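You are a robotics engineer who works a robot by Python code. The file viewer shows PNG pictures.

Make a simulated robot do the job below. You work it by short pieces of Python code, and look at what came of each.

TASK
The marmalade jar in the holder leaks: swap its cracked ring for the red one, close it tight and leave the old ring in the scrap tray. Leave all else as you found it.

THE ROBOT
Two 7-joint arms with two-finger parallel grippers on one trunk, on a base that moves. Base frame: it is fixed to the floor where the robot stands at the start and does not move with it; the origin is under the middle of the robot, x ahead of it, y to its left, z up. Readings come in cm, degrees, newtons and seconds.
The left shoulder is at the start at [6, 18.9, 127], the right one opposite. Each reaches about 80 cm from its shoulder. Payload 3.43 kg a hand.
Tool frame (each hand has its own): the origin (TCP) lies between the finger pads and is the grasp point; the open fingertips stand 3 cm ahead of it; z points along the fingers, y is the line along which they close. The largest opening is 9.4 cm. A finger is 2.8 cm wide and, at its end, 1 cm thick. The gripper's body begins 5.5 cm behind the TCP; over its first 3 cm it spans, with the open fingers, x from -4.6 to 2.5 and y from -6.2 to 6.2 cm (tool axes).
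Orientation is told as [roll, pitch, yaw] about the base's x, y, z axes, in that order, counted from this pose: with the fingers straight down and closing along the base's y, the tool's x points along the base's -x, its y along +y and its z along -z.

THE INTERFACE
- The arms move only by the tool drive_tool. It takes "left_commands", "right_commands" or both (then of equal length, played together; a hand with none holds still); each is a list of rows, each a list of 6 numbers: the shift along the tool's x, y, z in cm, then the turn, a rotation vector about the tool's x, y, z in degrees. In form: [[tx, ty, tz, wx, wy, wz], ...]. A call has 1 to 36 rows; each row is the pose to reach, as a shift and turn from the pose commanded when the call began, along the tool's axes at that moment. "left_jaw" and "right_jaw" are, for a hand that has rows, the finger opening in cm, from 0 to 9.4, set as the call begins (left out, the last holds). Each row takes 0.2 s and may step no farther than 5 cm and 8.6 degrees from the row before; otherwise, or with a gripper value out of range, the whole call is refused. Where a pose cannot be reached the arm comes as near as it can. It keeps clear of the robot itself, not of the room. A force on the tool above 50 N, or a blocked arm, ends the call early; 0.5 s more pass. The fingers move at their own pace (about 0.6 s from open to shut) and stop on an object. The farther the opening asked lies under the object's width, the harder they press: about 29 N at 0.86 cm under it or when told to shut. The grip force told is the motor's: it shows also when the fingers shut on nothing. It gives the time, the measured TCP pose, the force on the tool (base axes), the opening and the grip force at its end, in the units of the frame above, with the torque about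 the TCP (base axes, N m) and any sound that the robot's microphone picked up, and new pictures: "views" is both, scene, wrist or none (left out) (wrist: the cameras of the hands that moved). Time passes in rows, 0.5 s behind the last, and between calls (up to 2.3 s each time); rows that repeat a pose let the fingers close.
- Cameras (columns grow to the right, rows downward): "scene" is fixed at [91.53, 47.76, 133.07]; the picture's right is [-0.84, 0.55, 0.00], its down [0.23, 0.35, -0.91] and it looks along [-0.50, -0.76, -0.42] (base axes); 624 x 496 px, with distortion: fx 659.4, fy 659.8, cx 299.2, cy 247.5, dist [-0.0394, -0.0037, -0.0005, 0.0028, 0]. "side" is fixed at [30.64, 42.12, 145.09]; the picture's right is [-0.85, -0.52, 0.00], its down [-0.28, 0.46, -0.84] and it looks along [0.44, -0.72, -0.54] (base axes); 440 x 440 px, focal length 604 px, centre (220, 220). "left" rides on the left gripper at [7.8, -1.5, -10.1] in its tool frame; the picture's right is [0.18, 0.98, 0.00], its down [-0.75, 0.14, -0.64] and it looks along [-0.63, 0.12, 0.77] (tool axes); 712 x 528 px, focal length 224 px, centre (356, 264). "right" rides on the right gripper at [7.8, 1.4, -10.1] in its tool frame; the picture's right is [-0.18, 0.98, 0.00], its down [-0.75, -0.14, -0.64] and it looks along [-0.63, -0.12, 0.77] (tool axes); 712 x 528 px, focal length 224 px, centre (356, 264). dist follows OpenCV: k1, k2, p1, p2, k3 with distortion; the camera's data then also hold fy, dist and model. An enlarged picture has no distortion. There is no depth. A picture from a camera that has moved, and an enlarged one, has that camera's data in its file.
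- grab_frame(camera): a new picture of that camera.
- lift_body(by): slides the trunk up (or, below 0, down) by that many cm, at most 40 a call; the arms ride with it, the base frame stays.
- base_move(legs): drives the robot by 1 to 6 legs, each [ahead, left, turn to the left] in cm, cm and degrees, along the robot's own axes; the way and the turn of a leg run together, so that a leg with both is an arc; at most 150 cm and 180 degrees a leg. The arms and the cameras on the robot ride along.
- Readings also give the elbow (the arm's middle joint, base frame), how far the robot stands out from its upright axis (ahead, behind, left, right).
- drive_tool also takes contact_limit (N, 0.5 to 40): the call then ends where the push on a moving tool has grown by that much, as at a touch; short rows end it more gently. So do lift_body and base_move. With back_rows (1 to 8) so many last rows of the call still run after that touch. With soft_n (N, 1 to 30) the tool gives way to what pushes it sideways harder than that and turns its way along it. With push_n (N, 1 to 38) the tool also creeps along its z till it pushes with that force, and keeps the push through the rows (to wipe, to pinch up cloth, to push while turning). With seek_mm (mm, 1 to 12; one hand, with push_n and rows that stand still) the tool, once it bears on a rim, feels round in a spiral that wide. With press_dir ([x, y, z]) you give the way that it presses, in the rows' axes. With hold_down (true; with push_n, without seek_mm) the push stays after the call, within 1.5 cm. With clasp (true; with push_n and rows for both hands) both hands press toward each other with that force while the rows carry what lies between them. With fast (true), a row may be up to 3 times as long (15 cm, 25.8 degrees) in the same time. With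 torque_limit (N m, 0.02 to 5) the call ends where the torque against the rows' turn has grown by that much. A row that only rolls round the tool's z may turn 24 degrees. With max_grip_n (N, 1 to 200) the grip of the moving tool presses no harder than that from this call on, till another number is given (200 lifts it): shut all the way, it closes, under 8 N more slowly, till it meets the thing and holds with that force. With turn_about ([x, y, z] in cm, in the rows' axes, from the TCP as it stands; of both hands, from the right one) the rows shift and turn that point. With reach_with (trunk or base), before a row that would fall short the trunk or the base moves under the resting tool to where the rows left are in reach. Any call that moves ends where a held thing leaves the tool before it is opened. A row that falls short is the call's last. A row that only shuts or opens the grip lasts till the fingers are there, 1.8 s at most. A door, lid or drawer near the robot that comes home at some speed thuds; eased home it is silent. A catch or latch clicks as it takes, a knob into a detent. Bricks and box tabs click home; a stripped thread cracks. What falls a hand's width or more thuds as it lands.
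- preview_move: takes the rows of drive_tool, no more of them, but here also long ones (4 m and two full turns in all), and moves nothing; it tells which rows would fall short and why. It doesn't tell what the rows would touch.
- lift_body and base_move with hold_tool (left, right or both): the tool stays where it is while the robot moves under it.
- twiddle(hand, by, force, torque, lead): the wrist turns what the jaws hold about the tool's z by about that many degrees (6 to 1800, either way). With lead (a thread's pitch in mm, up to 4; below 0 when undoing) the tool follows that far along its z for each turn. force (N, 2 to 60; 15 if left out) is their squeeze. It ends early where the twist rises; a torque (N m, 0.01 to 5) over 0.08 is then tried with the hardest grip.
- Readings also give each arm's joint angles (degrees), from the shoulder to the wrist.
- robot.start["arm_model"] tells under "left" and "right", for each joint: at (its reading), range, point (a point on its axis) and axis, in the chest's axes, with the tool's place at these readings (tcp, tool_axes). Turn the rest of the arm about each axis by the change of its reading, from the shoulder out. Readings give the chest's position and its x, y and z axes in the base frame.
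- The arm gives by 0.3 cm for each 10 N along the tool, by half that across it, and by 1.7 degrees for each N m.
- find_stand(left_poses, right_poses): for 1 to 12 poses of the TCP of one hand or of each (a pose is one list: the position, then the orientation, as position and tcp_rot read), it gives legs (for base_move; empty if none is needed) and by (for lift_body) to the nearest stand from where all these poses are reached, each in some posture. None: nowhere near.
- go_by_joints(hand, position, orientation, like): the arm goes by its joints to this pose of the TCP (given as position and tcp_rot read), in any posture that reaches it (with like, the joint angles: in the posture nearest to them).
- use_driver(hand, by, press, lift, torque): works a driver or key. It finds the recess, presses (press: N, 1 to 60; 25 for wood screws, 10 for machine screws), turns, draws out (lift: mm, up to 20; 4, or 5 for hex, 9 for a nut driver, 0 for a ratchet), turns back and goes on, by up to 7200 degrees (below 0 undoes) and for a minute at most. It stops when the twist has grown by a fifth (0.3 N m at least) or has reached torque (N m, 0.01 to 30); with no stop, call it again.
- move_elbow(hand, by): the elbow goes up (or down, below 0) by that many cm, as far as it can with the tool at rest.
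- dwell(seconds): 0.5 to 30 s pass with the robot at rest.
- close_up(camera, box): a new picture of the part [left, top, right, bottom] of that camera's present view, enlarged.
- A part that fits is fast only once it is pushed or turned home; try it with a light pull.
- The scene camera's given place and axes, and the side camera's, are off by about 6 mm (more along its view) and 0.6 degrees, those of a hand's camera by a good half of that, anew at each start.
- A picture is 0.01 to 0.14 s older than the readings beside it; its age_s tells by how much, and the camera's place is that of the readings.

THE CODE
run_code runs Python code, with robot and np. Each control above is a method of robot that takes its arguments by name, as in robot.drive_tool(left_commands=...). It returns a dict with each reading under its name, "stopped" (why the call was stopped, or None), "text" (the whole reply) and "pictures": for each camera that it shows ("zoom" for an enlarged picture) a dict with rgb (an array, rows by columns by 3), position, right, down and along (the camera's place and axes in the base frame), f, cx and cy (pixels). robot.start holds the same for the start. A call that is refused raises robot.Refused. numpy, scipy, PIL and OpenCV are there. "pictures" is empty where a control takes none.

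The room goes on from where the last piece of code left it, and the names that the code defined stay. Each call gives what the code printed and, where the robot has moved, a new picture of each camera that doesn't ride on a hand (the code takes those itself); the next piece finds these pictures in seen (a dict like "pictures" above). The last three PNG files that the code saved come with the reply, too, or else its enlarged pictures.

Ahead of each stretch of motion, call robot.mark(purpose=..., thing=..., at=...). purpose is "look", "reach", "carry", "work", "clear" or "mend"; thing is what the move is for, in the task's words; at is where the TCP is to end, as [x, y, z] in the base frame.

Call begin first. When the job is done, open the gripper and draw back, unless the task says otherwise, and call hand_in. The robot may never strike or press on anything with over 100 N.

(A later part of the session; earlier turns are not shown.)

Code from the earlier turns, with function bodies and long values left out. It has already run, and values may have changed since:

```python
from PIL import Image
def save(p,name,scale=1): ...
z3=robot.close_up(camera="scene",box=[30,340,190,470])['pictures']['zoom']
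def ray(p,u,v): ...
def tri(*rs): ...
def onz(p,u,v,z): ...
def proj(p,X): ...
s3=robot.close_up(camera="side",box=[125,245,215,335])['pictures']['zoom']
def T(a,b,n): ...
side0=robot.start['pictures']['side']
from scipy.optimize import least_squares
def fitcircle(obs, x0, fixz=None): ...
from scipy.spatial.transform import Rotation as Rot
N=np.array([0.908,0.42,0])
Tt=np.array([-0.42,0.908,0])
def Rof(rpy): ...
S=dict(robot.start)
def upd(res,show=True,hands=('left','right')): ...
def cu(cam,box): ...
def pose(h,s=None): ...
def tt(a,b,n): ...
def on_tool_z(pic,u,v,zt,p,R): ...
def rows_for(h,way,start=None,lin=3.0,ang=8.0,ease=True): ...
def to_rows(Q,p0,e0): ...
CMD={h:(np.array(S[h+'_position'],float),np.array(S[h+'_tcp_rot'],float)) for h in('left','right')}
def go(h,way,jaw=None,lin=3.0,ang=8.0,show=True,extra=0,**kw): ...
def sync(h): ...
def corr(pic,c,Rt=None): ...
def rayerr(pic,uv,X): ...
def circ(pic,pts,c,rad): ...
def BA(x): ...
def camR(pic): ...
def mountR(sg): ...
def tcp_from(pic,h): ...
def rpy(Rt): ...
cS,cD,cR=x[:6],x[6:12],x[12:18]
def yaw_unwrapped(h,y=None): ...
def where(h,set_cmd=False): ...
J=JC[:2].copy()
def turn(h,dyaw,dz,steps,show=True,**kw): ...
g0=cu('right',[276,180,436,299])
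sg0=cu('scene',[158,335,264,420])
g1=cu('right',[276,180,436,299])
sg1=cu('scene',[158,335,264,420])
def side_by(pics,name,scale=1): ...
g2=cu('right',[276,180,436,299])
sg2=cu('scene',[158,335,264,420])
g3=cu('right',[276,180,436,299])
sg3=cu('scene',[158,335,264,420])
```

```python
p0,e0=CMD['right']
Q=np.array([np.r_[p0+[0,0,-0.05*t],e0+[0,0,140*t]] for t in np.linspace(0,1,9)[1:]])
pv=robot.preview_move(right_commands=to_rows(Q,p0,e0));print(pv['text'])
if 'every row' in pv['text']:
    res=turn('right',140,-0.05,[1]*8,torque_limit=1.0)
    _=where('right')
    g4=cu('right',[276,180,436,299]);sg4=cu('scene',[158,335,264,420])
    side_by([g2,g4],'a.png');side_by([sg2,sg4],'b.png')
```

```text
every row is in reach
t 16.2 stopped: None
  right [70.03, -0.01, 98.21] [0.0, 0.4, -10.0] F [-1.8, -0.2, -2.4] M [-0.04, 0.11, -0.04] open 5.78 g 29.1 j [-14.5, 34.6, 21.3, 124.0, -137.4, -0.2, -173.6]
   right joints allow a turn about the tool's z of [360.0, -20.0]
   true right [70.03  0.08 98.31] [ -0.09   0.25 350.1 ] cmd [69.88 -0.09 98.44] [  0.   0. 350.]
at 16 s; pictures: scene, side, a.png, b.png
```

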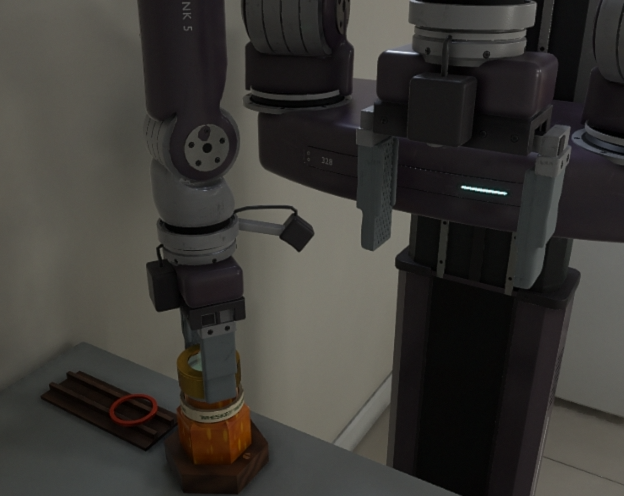

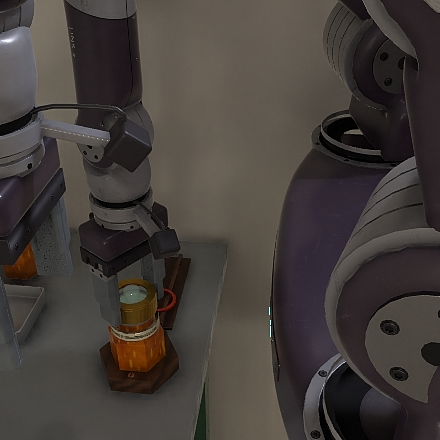

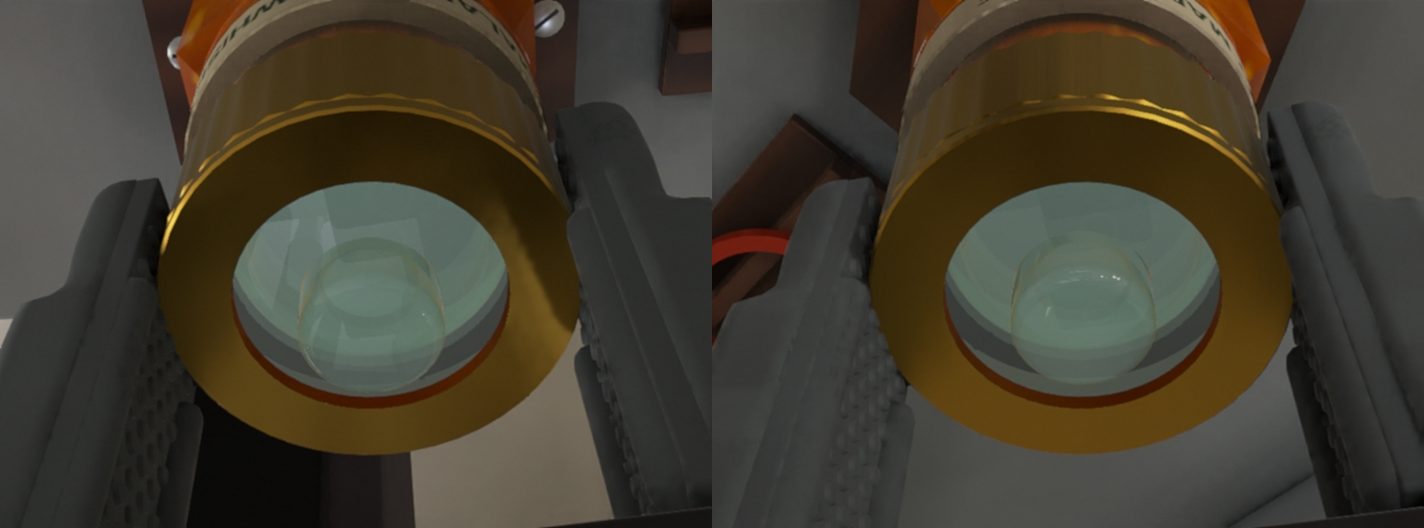

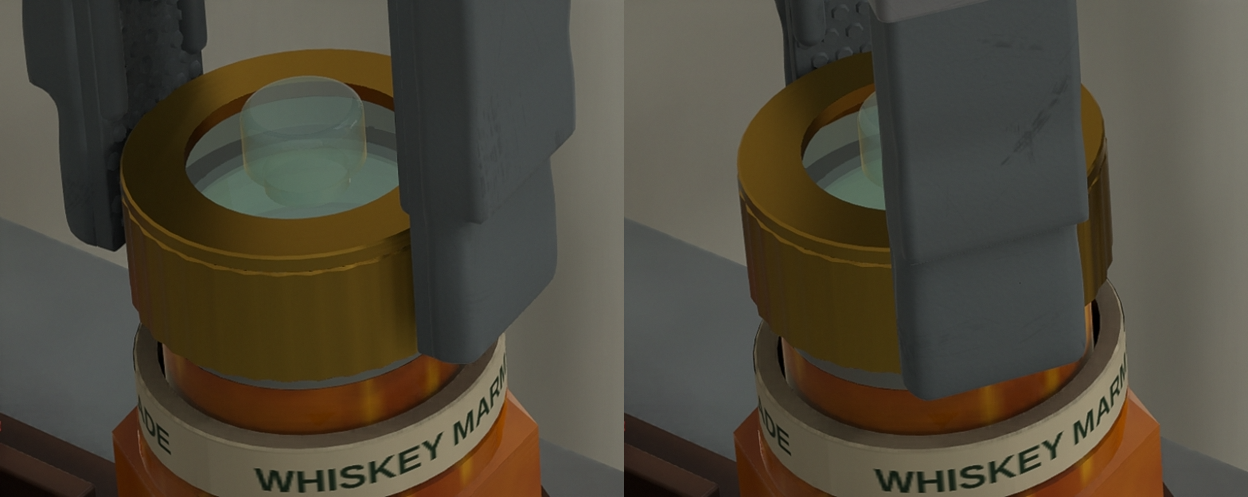

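```python
res=upd(robot.dwell(seconds=0.5),hands=('right',))
```

```text
t 16.7 stopped: None
  right [70.02, -0.01, 98.2] [0.0, 0.3, -10.1] F [-1.6, -0.7, -2.8] M [-0.04, 0.14, 0.01] open 5.78 g 28.9 j [-14.6, 34.6, 21.4, 124.0, -137.3, -0.2, -173.6]
   left_mean force [0.12, -0.18, -0.27]
   right_mean force [-1.5, -0.49, -4.52]
at 17 s; pictures: scene, side
```

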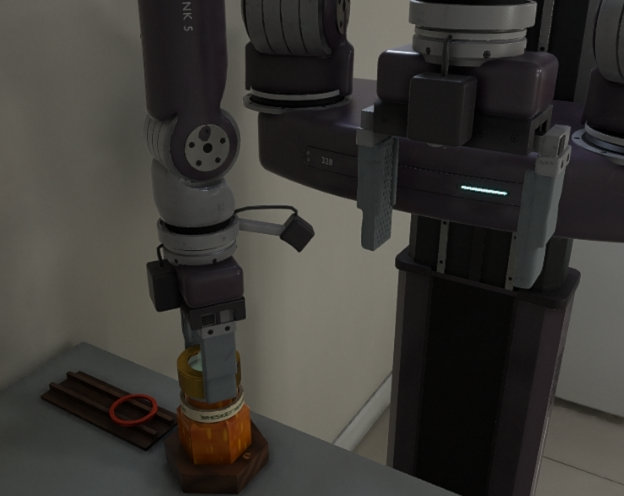

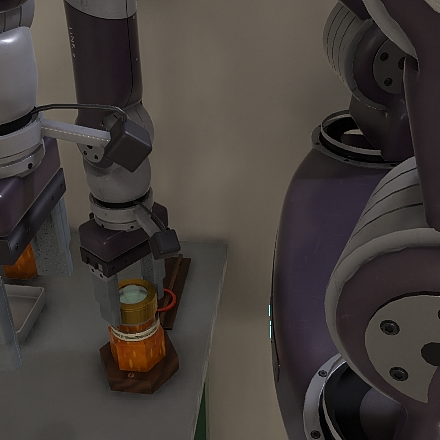

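```python
res=turn('right',-360,-0.2,[0,0]+[22.5]*16,right_jaw=7.2)
_=where('right')
sg5=cu('scene',[158,335,264,420]);g5=cu('right',[276,180,436,299])
side_by([g4,g5],'a.png');side_by([sg2,sg5],'b.png')
```

```text
t 21.1 stopped: None
  right [69.92, 0.15, 98.25] [0.0, 0.0, -10.5] F [0.3, -0.2, -0.6] M [0.01, -0.03, 0.0] open 7.19 g 0.0 j [-14.8, 33.9, 23.5, 122.6, 38.0, 0.0, 11.9]
   right joints allow a turn about the tool's z of [280.0, -360.0]
   true right [69.83  0.13 98.19] [ -0.06   0.11 -10.53] cmd [69.88 -0.09 98.24] [  0.   0. -10.]
at 21 s; pictures: scene, side, a.png, b.png
```

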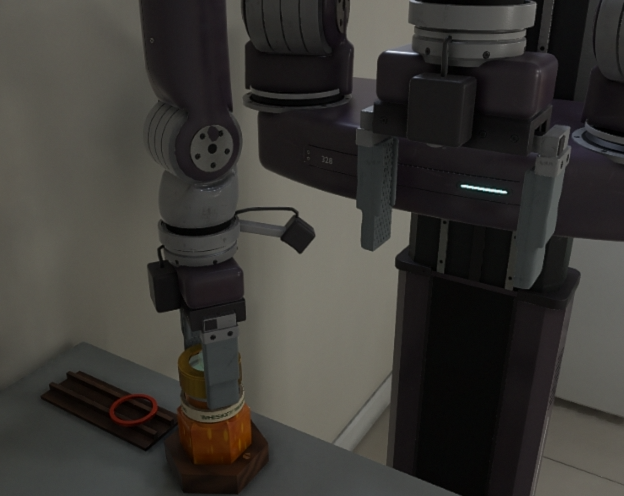

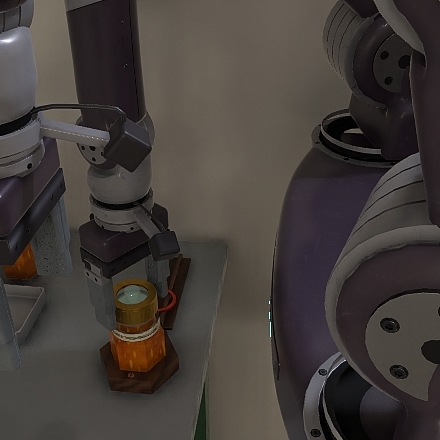

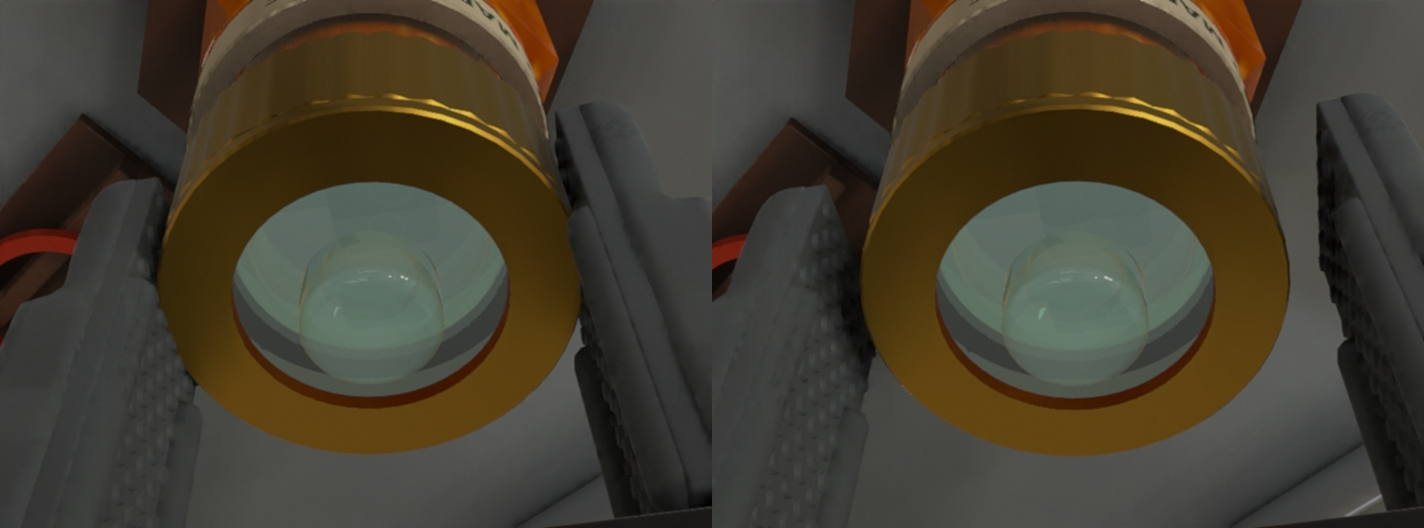

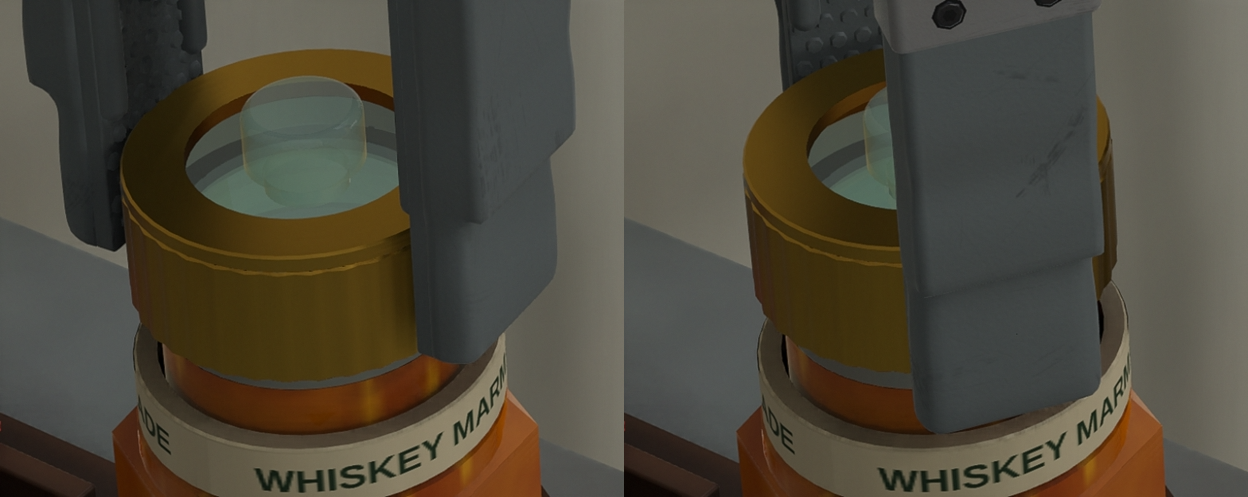

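```python
def rel(h,rows,jaw=None,show=True,**kw):
    a={h+'_commands':[[float(v) for v in r_] for r_ in rows]}
    if jaw is not None: a[h+'_jaw']=jaw
    res=robot.drive_tool(**a,**kw);upd(res,show,hands=(h,))
    p0,e0=CMD[h];Rs=Rof(e0);CMD[h]=(p0+Rs@np.array(rows[-1][:3],float),e0+[0,0,-rows[-1][5]])
    return res
res=rel('right',[[0,-0.11,0,0,0,0]]*3,jaw=0)
CMD['right']=(np.array([69.9,-0.02,98.22]),np.array([0,0,-10.5]))
res=turn('right',135,0.15+0.15,[22.5]*6+[0,0],torque_limit=1.0)
_=where('right')
sg6=cu('scene',[158,335,264,420]);g6=cu('right',[276,180,436,299])
side_by([g4,g6],'a.png');side_by([sg2,sg6],'b.png')
```

```text
t 22.1 stopped: None
  right [70.06, -0.11, 98.18] [0.1, 0.2, -10.1] F [-1.9, 1.4, 1.9] M [0.04, -0.01, 0.0] open 5.81 g 28.6 j [-14.4, 33.4, 24.2, 122.2, 37.5, 0.3, 11.5]
   left_mean force [-0.24, -0.1, 0.19]
   right_mean force [-1.19, 0.77, 1.72]
   right joints allow a turn about the tool's z of [280.0, -360.0]
t 23.9 stopped: None
  right [69.92, -0.11, 98.4] [-0.3, -0.2, 125.1] F [-0.5, 1.1, -2.6] M [0.09, 0.03, 0.0] open 5.81 g 29.4 j [-14.4, 33.3, 23.4, 123.3, -30.7, -0.4, -55.3]
   left_mean force [-0.21, 0.38, 0.08]
   right_mean force [-0.18, 1.58, -1.98]
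   right joints allow a turn about the tool's z of [360.0, -250.0]
   true right [69.7   0.03 98.41] [ -0.15  -0.24 125.11] cmd [69.9  -0.02 98.52] [  0.    0.  124.5]
at 24 s; pictures: scene, side, a.png, b.png
```

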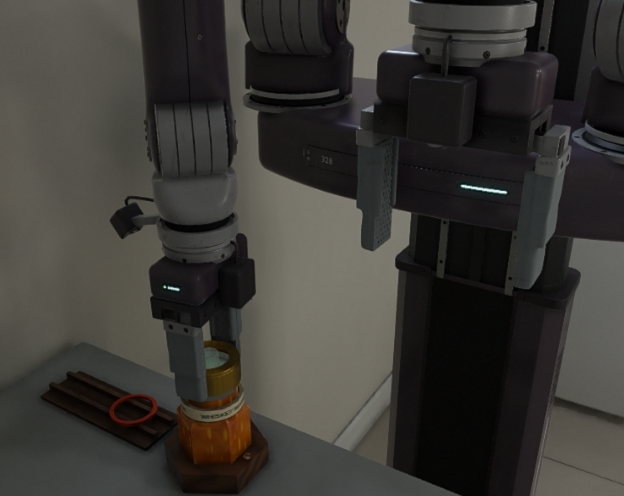

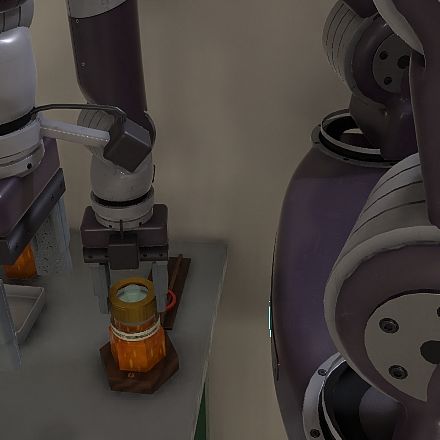

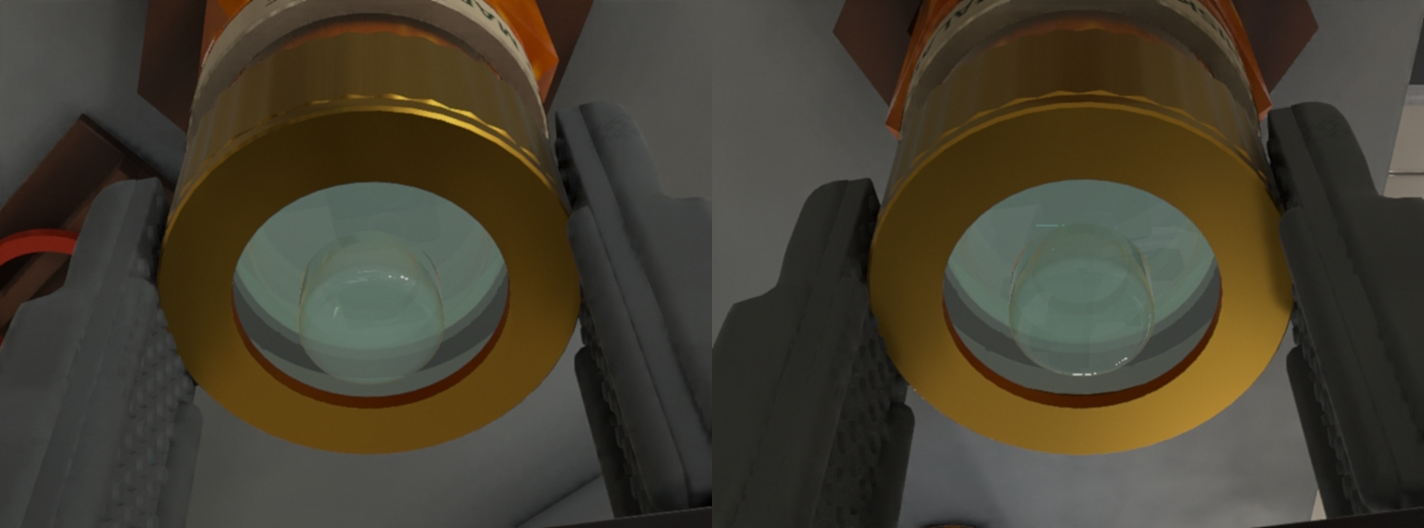

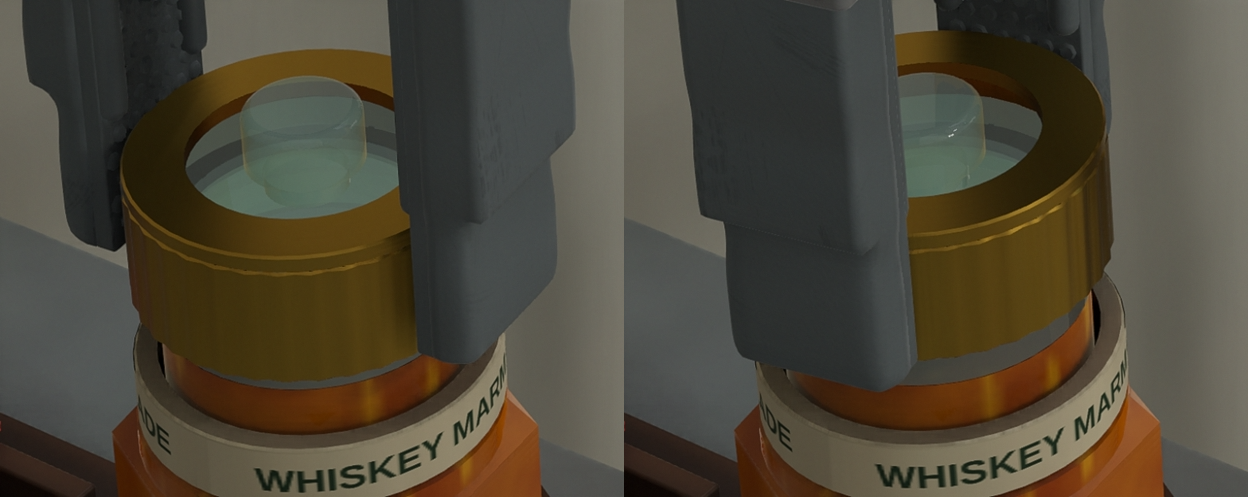

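```python
res=turn('right',135,0.15+0.06,[22.5]*6+[0,0],torque_limit=1.0)
_=where('right')
sg7=cu('scene',[158,335,264,420]);g7=cu('right',[276,180,436,299])
side_by([g6,g7],'a.png');side_by([sg6,sg7],'b.png')
```

```text
t 25.7 stopped: None
  right [69.98, -0.0, 98.73] [0.2, 0.2, -99.8] F [0.1, 1.0, -1.1] M [0.02, -0.01, 0.01] open 5.81 g 29.3 j [-14.6, 33.3, 22.6, 123.9, -99.4, 0.0, -121.7]
   left_mean force [0.1, 0.01, 0.23]
   right_mean force [-0.19, 0.33, -0.37]
   right joints allow a turn about the tool's z of [360.0, -110.0]
   true right [69.86 -0.15 98.69] [  0.11   0.14 260.04] cmd [69.9  -0.02 98.73] [  0.    0.  259.5]
at 26 s; pictures: scene, side, a.png, b.png
```

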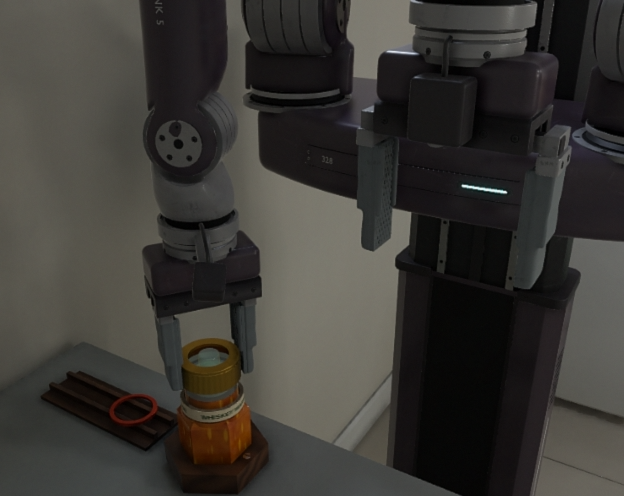

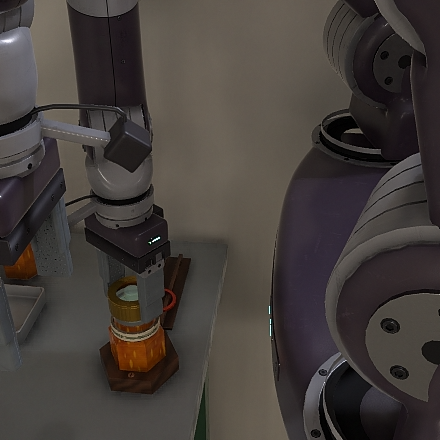

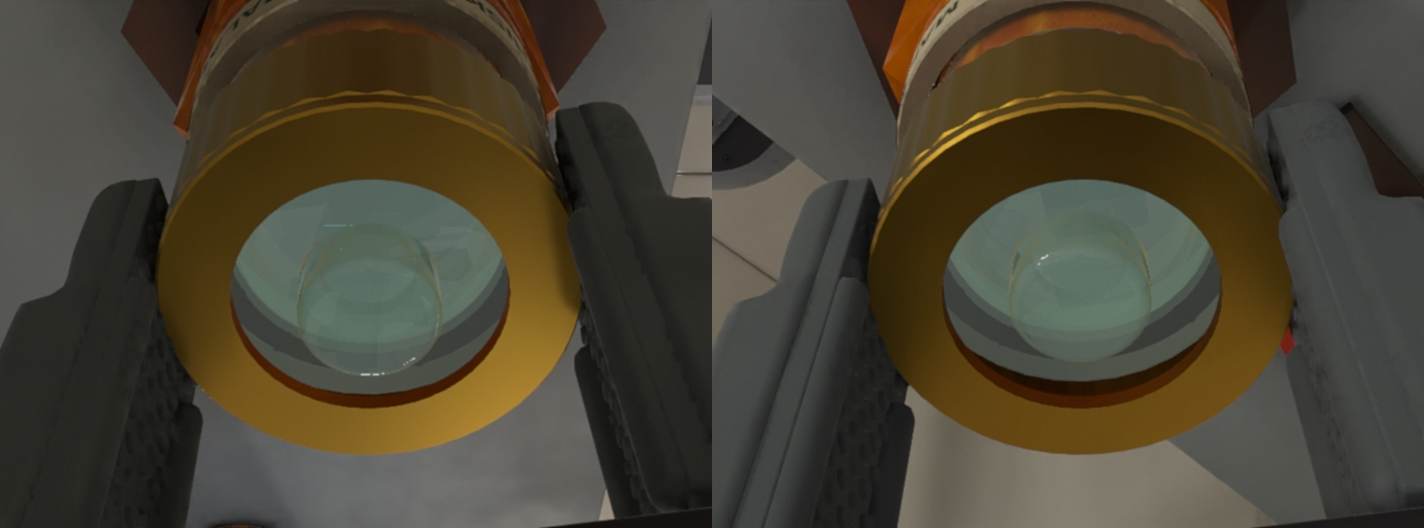

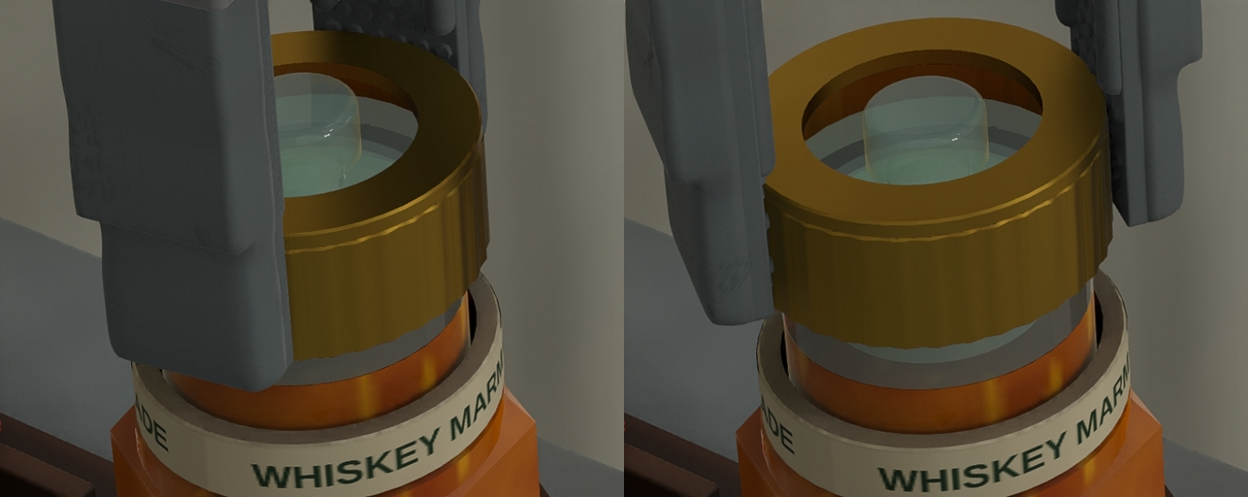

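```python
def nt(n,t): return (n*N+t*Tt)[:2]
BANDSPOT=nt(73.3,-46.5)
print('spot',BANDSPOT)
print('table',tri(ray(corr(z3,cS),215,7),ray(corr(side0,cD),228,244)))
for a,b,n in [((49,213),(301,107),'plate far L'),((199,117),(647,131),'plate far R'),((83,166),(379,74),'rail'),((163,118),(563,87),'rail'),((556,295),(364,768),'rail near')]:
    print(n,tri(ray(corr(z3,cS),*a),ray(corr(s3,cD),b[0]/2,b[1]/2)))
robot.mark(purpose="carry",thing="screw band",at=[*map(float,BANDSPOT),87.8])
res=rel('right',[[0,0,-z,0,0,0] for z in (0.15,0.35,0.7,1.2,1.7,2.2,2.7,3.2,3.7)],contact_limit=3.5)
_=where('right')
sg8=cu('scene',[150,310,276,410]);g8=cu('right',[276,150,436,299]);d8=cu('side',[90,255,180,345])
save(sg8,'a.png',1.5);save(g8,'b.png');save(d8,'c.png',2)
```

```text
spot [ 86.09 -11.44]
table (array([ 74.59, -30.27,  84.71]), [0.04588305378904408, 0.045883053789008275])
plate far L (array([ 82.49, -20.41,  85.37]), [0.08641989154098038, 0.08641989154096572])
plate far R (array([ 77.18, -22.94,  85.33]), [0.02885472646916275, 0.028854726469150525])
rail (array([ 81.19, -20.91,  86.26]), [0.09116420001291191, 0.0911642000129177])
rail (array([ 78.39, -22.26,  86.19]), [0.030271041401599044, 0.03027104140156107])
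rail near (array([71.42, -7.31, 86.12]), [0.010731278372876615, 0.01073127837286322])
t 28.9 stopped: None
  right [69.73, -0.23, 102.28] [0.0, 0.8, -100.0] F [0.5, -0.3, -0.2] M [0.03, 0.01, 0.0] open 5.81 g 28.6 j [-14.1, 44.1, -11.2, 145.2, -155.0, -1.4, -66.3]
   right joints allow a turn about the tool's z of [0.0, 0.0]
   true right [ 69.67  -0.47 102.31] [ -0.21   0.76 259.93] cmd [ 69.9   -0.02 102.43] [  0.    0.  259.5]
at 29 s; pictures: scene, side, a.png, b.png, c.png
```

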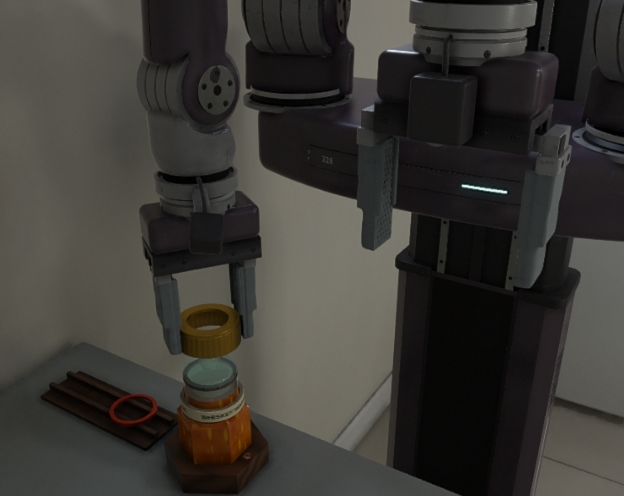

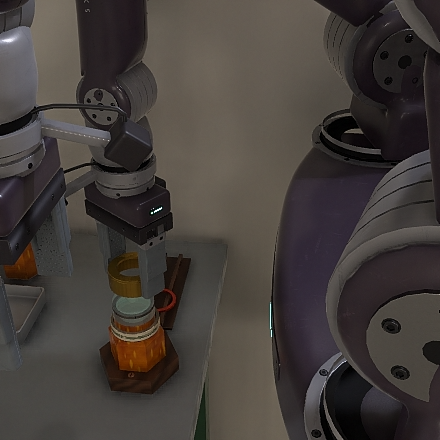

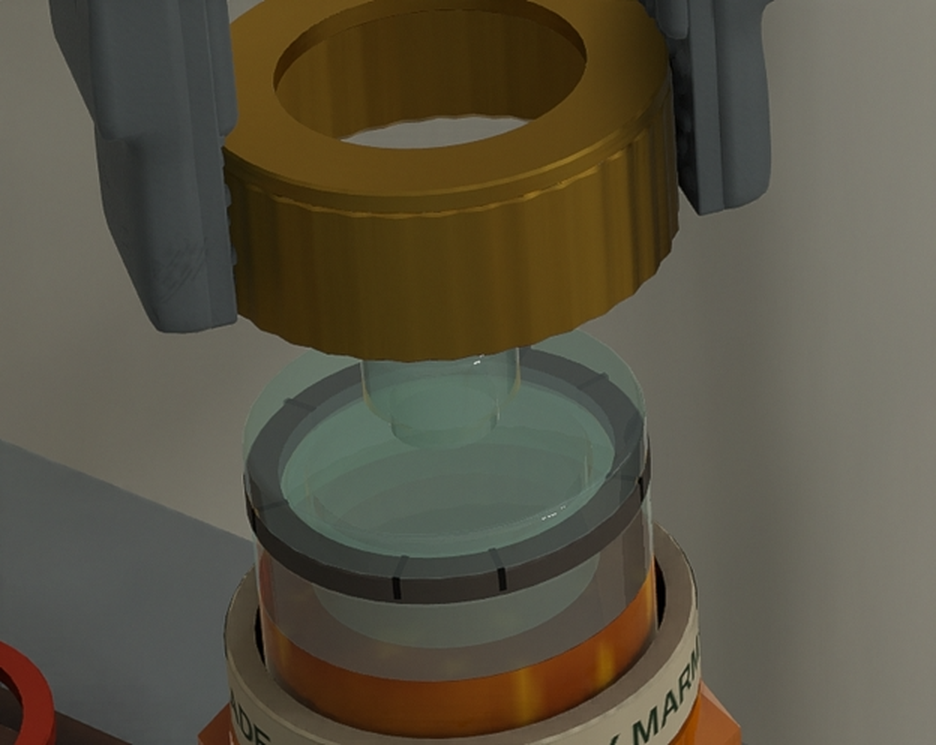

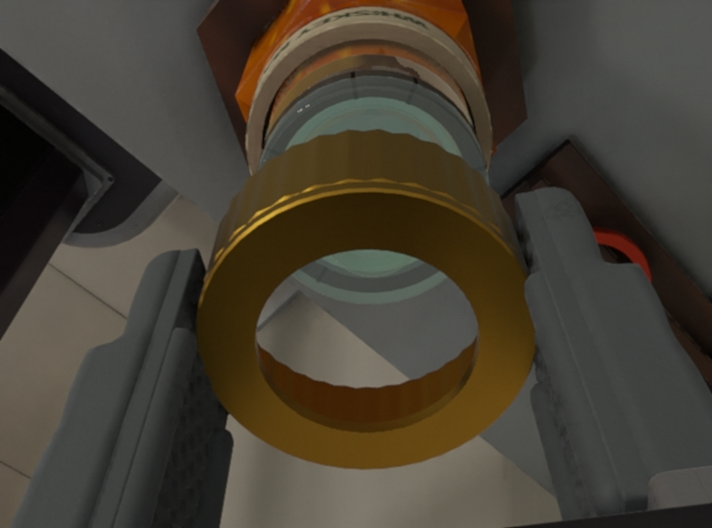

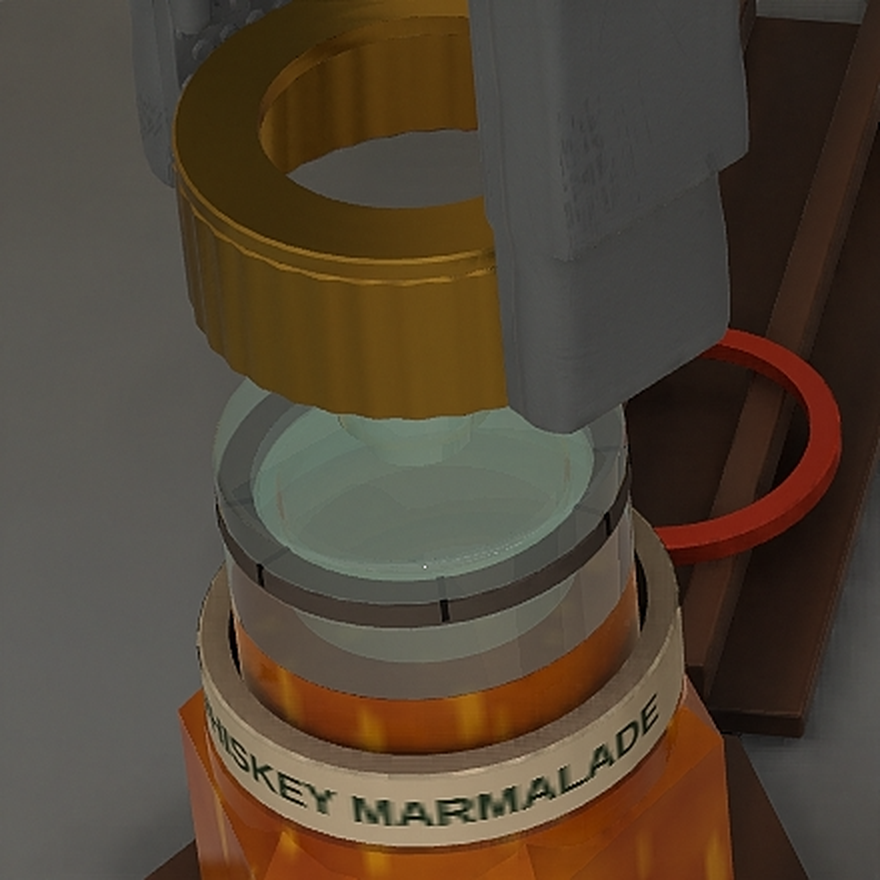

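```python
AM=robot.start['arm_model']
def fk(h,q,full=False):
    m=AM[h];Rr=np.eye(3);t=np.zeros(3);pts=[]
    for i in range(7):
        ax=np.array(m['axis'][i]);ax=ax/np.linalg.norm(ax);pt=np.array(m['point'][i])
        pts.append(Rr@pt+t)
        Ri=Rot.from_rotvec(ax*(q[i]-m['at'][i]),degrees=True).as_matrix()
        t=t+Rr@(pt-Ri@pt);Rr=Rr@Ri
    C=np.array(S['chest axes']).T;c=np.array(S['chest position'])
    P=c+C@(Rr@np.array(m['tcp'])+t);Rt=C@Rr@np.array(m['tool_axes']).T
    if full: return P,Rt,[c+C@a for a in pts]
    return P,Rt
def ik(h,p,e,q0):
    Rt=Rof(e);q0=np.array(q0,float)
    def f(q):
        P,Rr=fk(h,q);return np.r_[P-p,Rot.from_matrix(Rr@Rt.T).as_rotvec(degrees=True),0.003*(q-q0)]
    lo,hi=np.array(AM[h]['range']).T
    s=least_squares(f,np.clip(q0,lo+.1,hi-.1),bounds=(lo,hi));return s.x,np.abs(s.fun[:6]).max()
P,Rt=fk('right',S['right_joint angles']);print(P,rpy(Rt))
way=[([*nt(66,-34),103.0],[0,0,160]),([*nt(71.5,-43.5),98],[0,0,70]),([*BANDSPOT,89.5],[0,0,25])]
rows,Q=rows_for('right',way,lin=3,ang=8.4);print(len(rows),robot.preview_move(right_commands=rows)['text'])
for tgt in ([*BANDSPOT,96],[*BANDSPOT,100],[*BANDSPOT,92]):
    q1,err=ik('right',np.array(tgt),[0,0,25],[15,40,17,105,0,18,-15]);print(tgt,q1,err)
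    for s in np.linspace(0,1,9):
        P,Rt=fk('right',np.array(S['right_joint angles'])*(1-s)+q1*s);print('  ',round(s,2),np.array([P@N,P@Tt,P[2]]),rpy(Rt))
```

```text
[ 69.74  -0.36 102.51] [  -0.03    0.87 -100.03]
28 right hand would fall short: row 1, 2, 4, 5, 6, 7, 8, 9, 10, 11, 12, 13, 14, 15, 16, 17, 18, 19, 20, 21, 22, 23, 24, 25, 26, 27, 28 (row 1: joint 5 at its end (1 is at the shoulder); short by 0.3 cm and 7.0 degrees; another posture of the arm reaches the last pose; with reach_with the robot looks for a place from which the rows are in reach)
[np.float64(86.0864), np.float64(-11.436000000000003), 96] [ 15.36  46.77  17.76 100.05   0.02  15.42 -15.82] 0.0001591866282240062
   0.0 [ 63.17 -29.62 102.51] [  -0.03    0.87 -100.03]
   0.12 [ 66.43 -31.2  101.81] [   1.58    3.81 -129.37]
   0.25 [ 69.18 -33.56 101.14] [   1.34    6.86 -158.82]
   0.38 [ 71.18 -36.4  100.44] [ -0.49   8.97 171.52]
   0.5 [ 72.35 -39.33  99.67] [ -3.07   9.39 141.71]
   0.62 [ 72.82 -41.98  98.82] [ -5.21   7.93 112.05]
   0.75 [ 72.89 -44.08  97.88] [-5.78  5.11 82.74]
   0.88 [ 72.94 -45.56  96.91] [-4.06  2.01 53.77]
   1.0 [ 73.36 -46.54  96.  ] [-0. -0. 25.]
[np.float64(86.0864), np.float64(-11.436000000000003), 100] [ 15.36  40.84  16.19 103.37   0.02  19.59 -15.82] 7.090719483926478e-05
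   0.0 [ 63.17 -29.62 102.51] [  -0.03    0.87 -100.03]
   0.12 [ 66.69 -31.29 102.23] [   2.17    4.57 -129.35]
   0.25 [ 69.61 -33.85 102.04] [   1.99    8.5  -158.82]
   0.38 [ 71.64 -36.93 101.86] [ -0.28  11.3  171.34]
   0.5 [ 72.71 -40.05 101.62] [ -3.6   11.93 141.27]
   0.62 [ 72.99 -42.77 101.28] [ -6.4   10.13 111.41]
   0.75 [ 72.87 -44.77 100.83] [-7.19  6.57 82.14]
   0.88 [ 72.83 -45.97 100.36] [-5.08  2.62 53.41]
   1.0 [ 73.36 -46.54 100.  ] [-0. -0. 25.]
[np.float64(86.0864), np.float64(-11.436000000000003), 92] [ 15.36  53.15  18.8   95.97   0.02  12.08 -15.82] 0.0003275732501180073
   0.0 [ 63.17 -29.62 102.51] [  -0.03    0.87 -100.03]
   0.12 [ 66.29 -31.12 101.4 ] [   1.1     3.2  -129.38]
   0.25 [ 68.96 -33.32 100.26] [   0.81    5.54 -158.81]
   0.38 [ 70.96 -35.97  99.05] [ -0.67   7.11 171.63]
   0.5 [ 72.22 -38.74  97.77] [ -2.67   7.35 141.99]
   0.62 [ 72.84 -41.35  96.4 ] [ -4.28   6.15 112.45]
   0.75 [ 73.02 -43.54  94.95] [-4.65  3.92 83.13]
   0.88 [ 73.09 -45.25  93.46] [-3.24  1.52 54.  ]
   1.0 [ 73.36 -46.54  92.  ] [-0.  0. 25.]
at 29 s; pictures: scene, side
```

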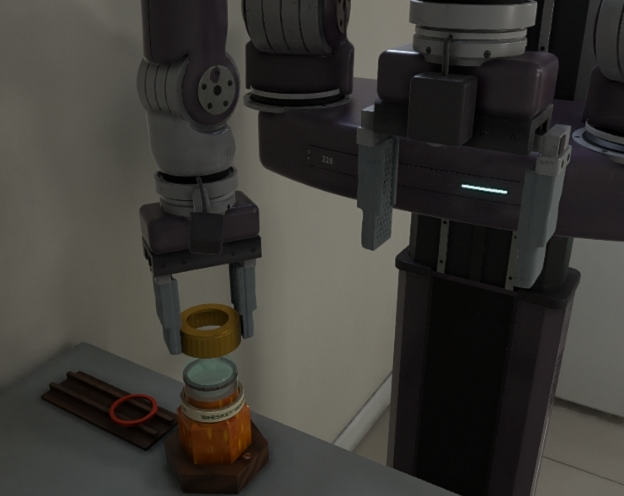

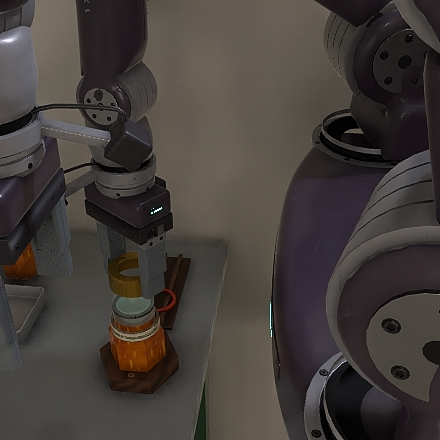

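```python
tgt=[float(BANDSPOT[0]),float(BANDSPOT[1]),102.0]
q1,err=ik('right',np.array(tgt),[0,0,25],[15,40,17,105,0,18,-15])
res=robot.go_by_joints(hand='right',position=tgt,orientation=[0,0,25],like=[float(v) for v in q1]);upd(res,hands=('right',))
CMD['right']=(np.array(tgt),np.array([0,0,25.]))
r9,_,_=where('right');save(r9,'a.png',1.5)
sg9=cu('scene',[158,335,264,420]);d9=cu('side',[95,273,172,350])
save(sg9,'b.png',1.5);save(d9,'c.png',2)
```

```text
Traceback (most recent call last):
  File "code25", line 4, in <module>
    res=robot.go_by_joints(hand='right',position=tgt,orientation=[0,0,25],like=[float(v) for v in q1]);upd(res,hands=('right',))
Refused: it found no way there; nothing moved
at 29 s; pictures: scene, side
```

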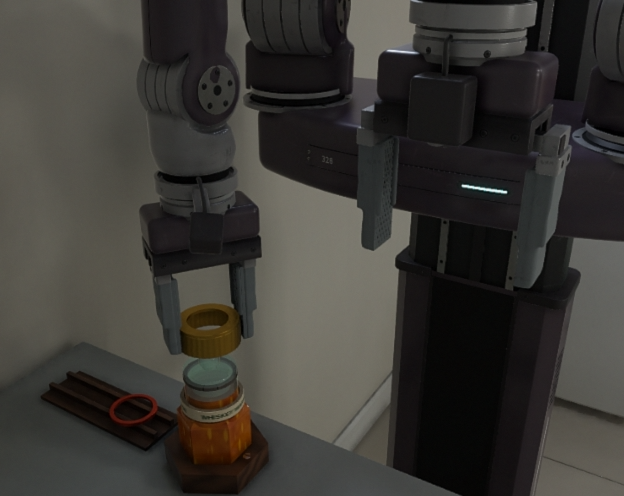

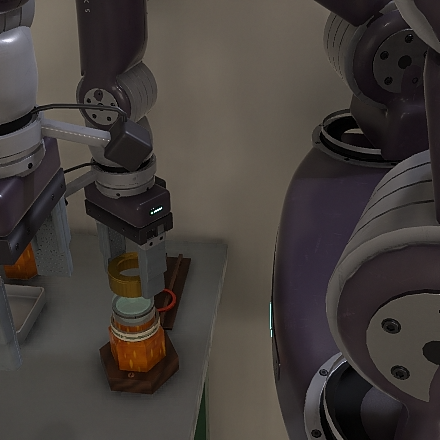

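```python
qs=np.array(S['right_joint angles'])
p0,e0=CMD['right'];print(p0,e0)
def jpath(h,qs,q1,n):
    Q=[]
    for s in np.linspace(0,1,n+1)[1:]:
        P,Rt=fk(h,qs*(1-s)+q1*s);Q.append(np.r_[P,rpy(Rt)])
    return np.array(Q)
for z in (100,102):
    q1,err=ik('right',np.array([*BANDSPOT,z]),[0,0,25],[15,40,17,105,0,18,-15])
    Q=jpath('right',qs,q1,30)
    print(z,robot.preview_move(right_commands=to_rows(Q,p0,np.array([0,0,260.])))['text'])
print(robot.preview_move(right_commands=[[0,0,0,0,0,0]])['text'])
```

```text
[ 69.9   -0.02 102.43] [  0.    0.  259.5]
100 every row is in reach
102 every row is in reach
every row is in reach
at 29 s; pictures: scene, side
```

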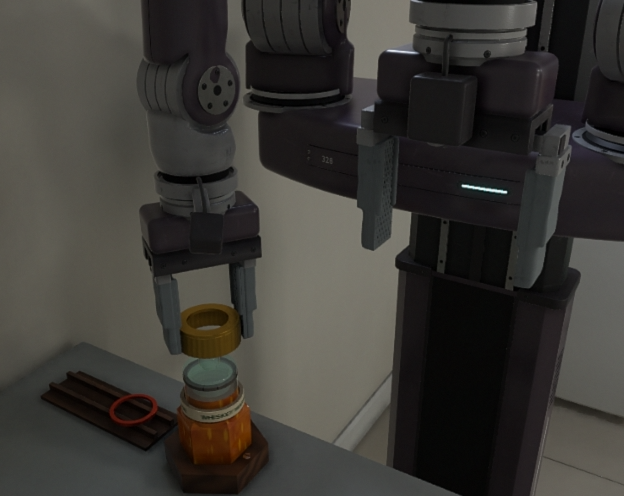

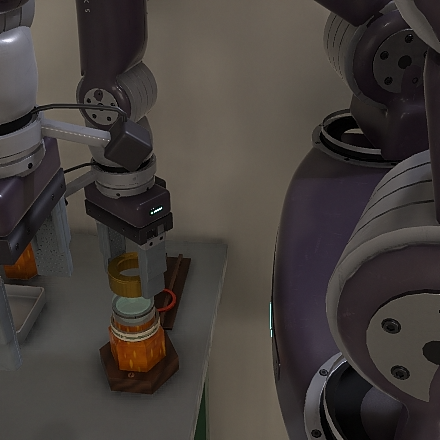

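```python
qa,_=ik('right',np.array([*BANDSPOT,104]),[0,0,25],[15,40,17,105,0,18,-15])
qb,_=ik('right',np.array([*BANDSPOT,89.6]),[0,0,25],[15,55,17,95,0,12,-15])
Q=[]
n=34
for i in range(1,n+1):
    s=min(1,i/30);w=np.clip((i-12)/(n-12),0,1);w=w*w*(3-2*w)
    P,Rt=fk('right',qs*(1-s)+qa*s+(qb-qa)*w);Q.append(np.r_[P,rpy(Rt)])
Q=np.array(Q);Q[-1]=[*BANDSPOT,89.6,0,0,25]
rows=to_rows(Q,p0,np.array([0,0,260.]))
for q in Q[::3]:
    c=q[:3]+Rof(q[3:])@np.array([10,1.4,-10]);print(np.array([q[:3]@N,q[:3]@Tt,q[2]]),q[3:],'cam',np.array([c@N,c@Tt,c[2]]))
print(max(np.degrees((Rot.from_rotvec(a[3:],degrees=True).inv()*Rot.from_rotvec(b[3:],degrees=True)).magnitude()) for a,b in zip([[0]*6]+rows,rows)))
pv=robot.preview_move(right_commands=rows)['text'];print(pv)
if 'every row' in pv:
    res=upd(robot.drive_tool(right_commands=rows),hands=('right',))
    CMD['right']=(Q[-1,:3].copy(),Q[-1,3:].copy())
    r9,_,_=where('right');save(r9,'a.png',1.5)
    sg9=cu('scene',[158,335,264,420]);d9=cu('side',[95,273,172,350])
    save(sg9,'b.png',1.5);save(d9,'c.png',2)
```

```text
[ 64.25 -29.97 102.52] [   1.02    1.96 -107.85] cam [ 71.69 -23.7  112.88]
[ 67.3  -31.54 102.67] [   2.96    5.82 -131.28] cam [ 75.83 -28.73 113.69]
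[ 69.87 -33.76 102.92] [   2.96    9.83 -154.86] cam [ 78.01 -34.6  114.54]
[ 71.77 -36.4  103.22] [   1.14   13.1  -178.81] cam [ 78.13 -40.49 115.25]
[ 72.9  -39.13 103.41] [ -1.95  14.72 156.9 ] cam [ 76.4  -45.6  115.57]
[ 73.33 -41.32 102.47] [ -4.94  13.23 132.88] cam [ 73.51 -49.13 114.34]
[ 73.44 -42.89 100.44] [ -6.4    9.72 109.52] cam [ 70.18 -50.83 111.77]
[ 73.44 -44.04  97.75] [-6.07  5.81 86.53] cam [ 67.04 -50.77 108.51]
[ 73.44 -45.02  94.86] [-4.4   2.63 63.56] cam [ 64.64 -49.3  105.17]
[ 73.47 -45.96  92.24] [-1.93  0.63 40.45] cam [ 63.48 -46.96 102.3 ]
[ 73.5  -46.58  90.35] [ 0. -0. 25.] cam [ 63.49 -45.21 100.35]
[ 73.36 -46.54  89.6 ] [ 0.  0. 25.] cam [ 63.35 -45.17  99.6 ]
8.168128942448737
every row is in reach
t 36.2 stopped: None
  right [86.18, -11.62, 89.61] [0.1, -0.1, 24.9] F [0.2, -0.3, -0.9] M [-0.01, -0.01, 0.0] open 5.81 g 28.9 j [15.7, 70.0, -7.0, 108.9, 0.6, 8.0, -16.6]
   right joints allow a turn about the tool's z of [190.0, -160.0]
   true right [ 86.13 -11.5   89.69] [ 0.   -0.12 24.89] cmd [ 86.09 -11.44  89.6 ] [ 0.  0. 25.]
at 36 s; pictures: scene, side, a.png, b.png, c.png
```

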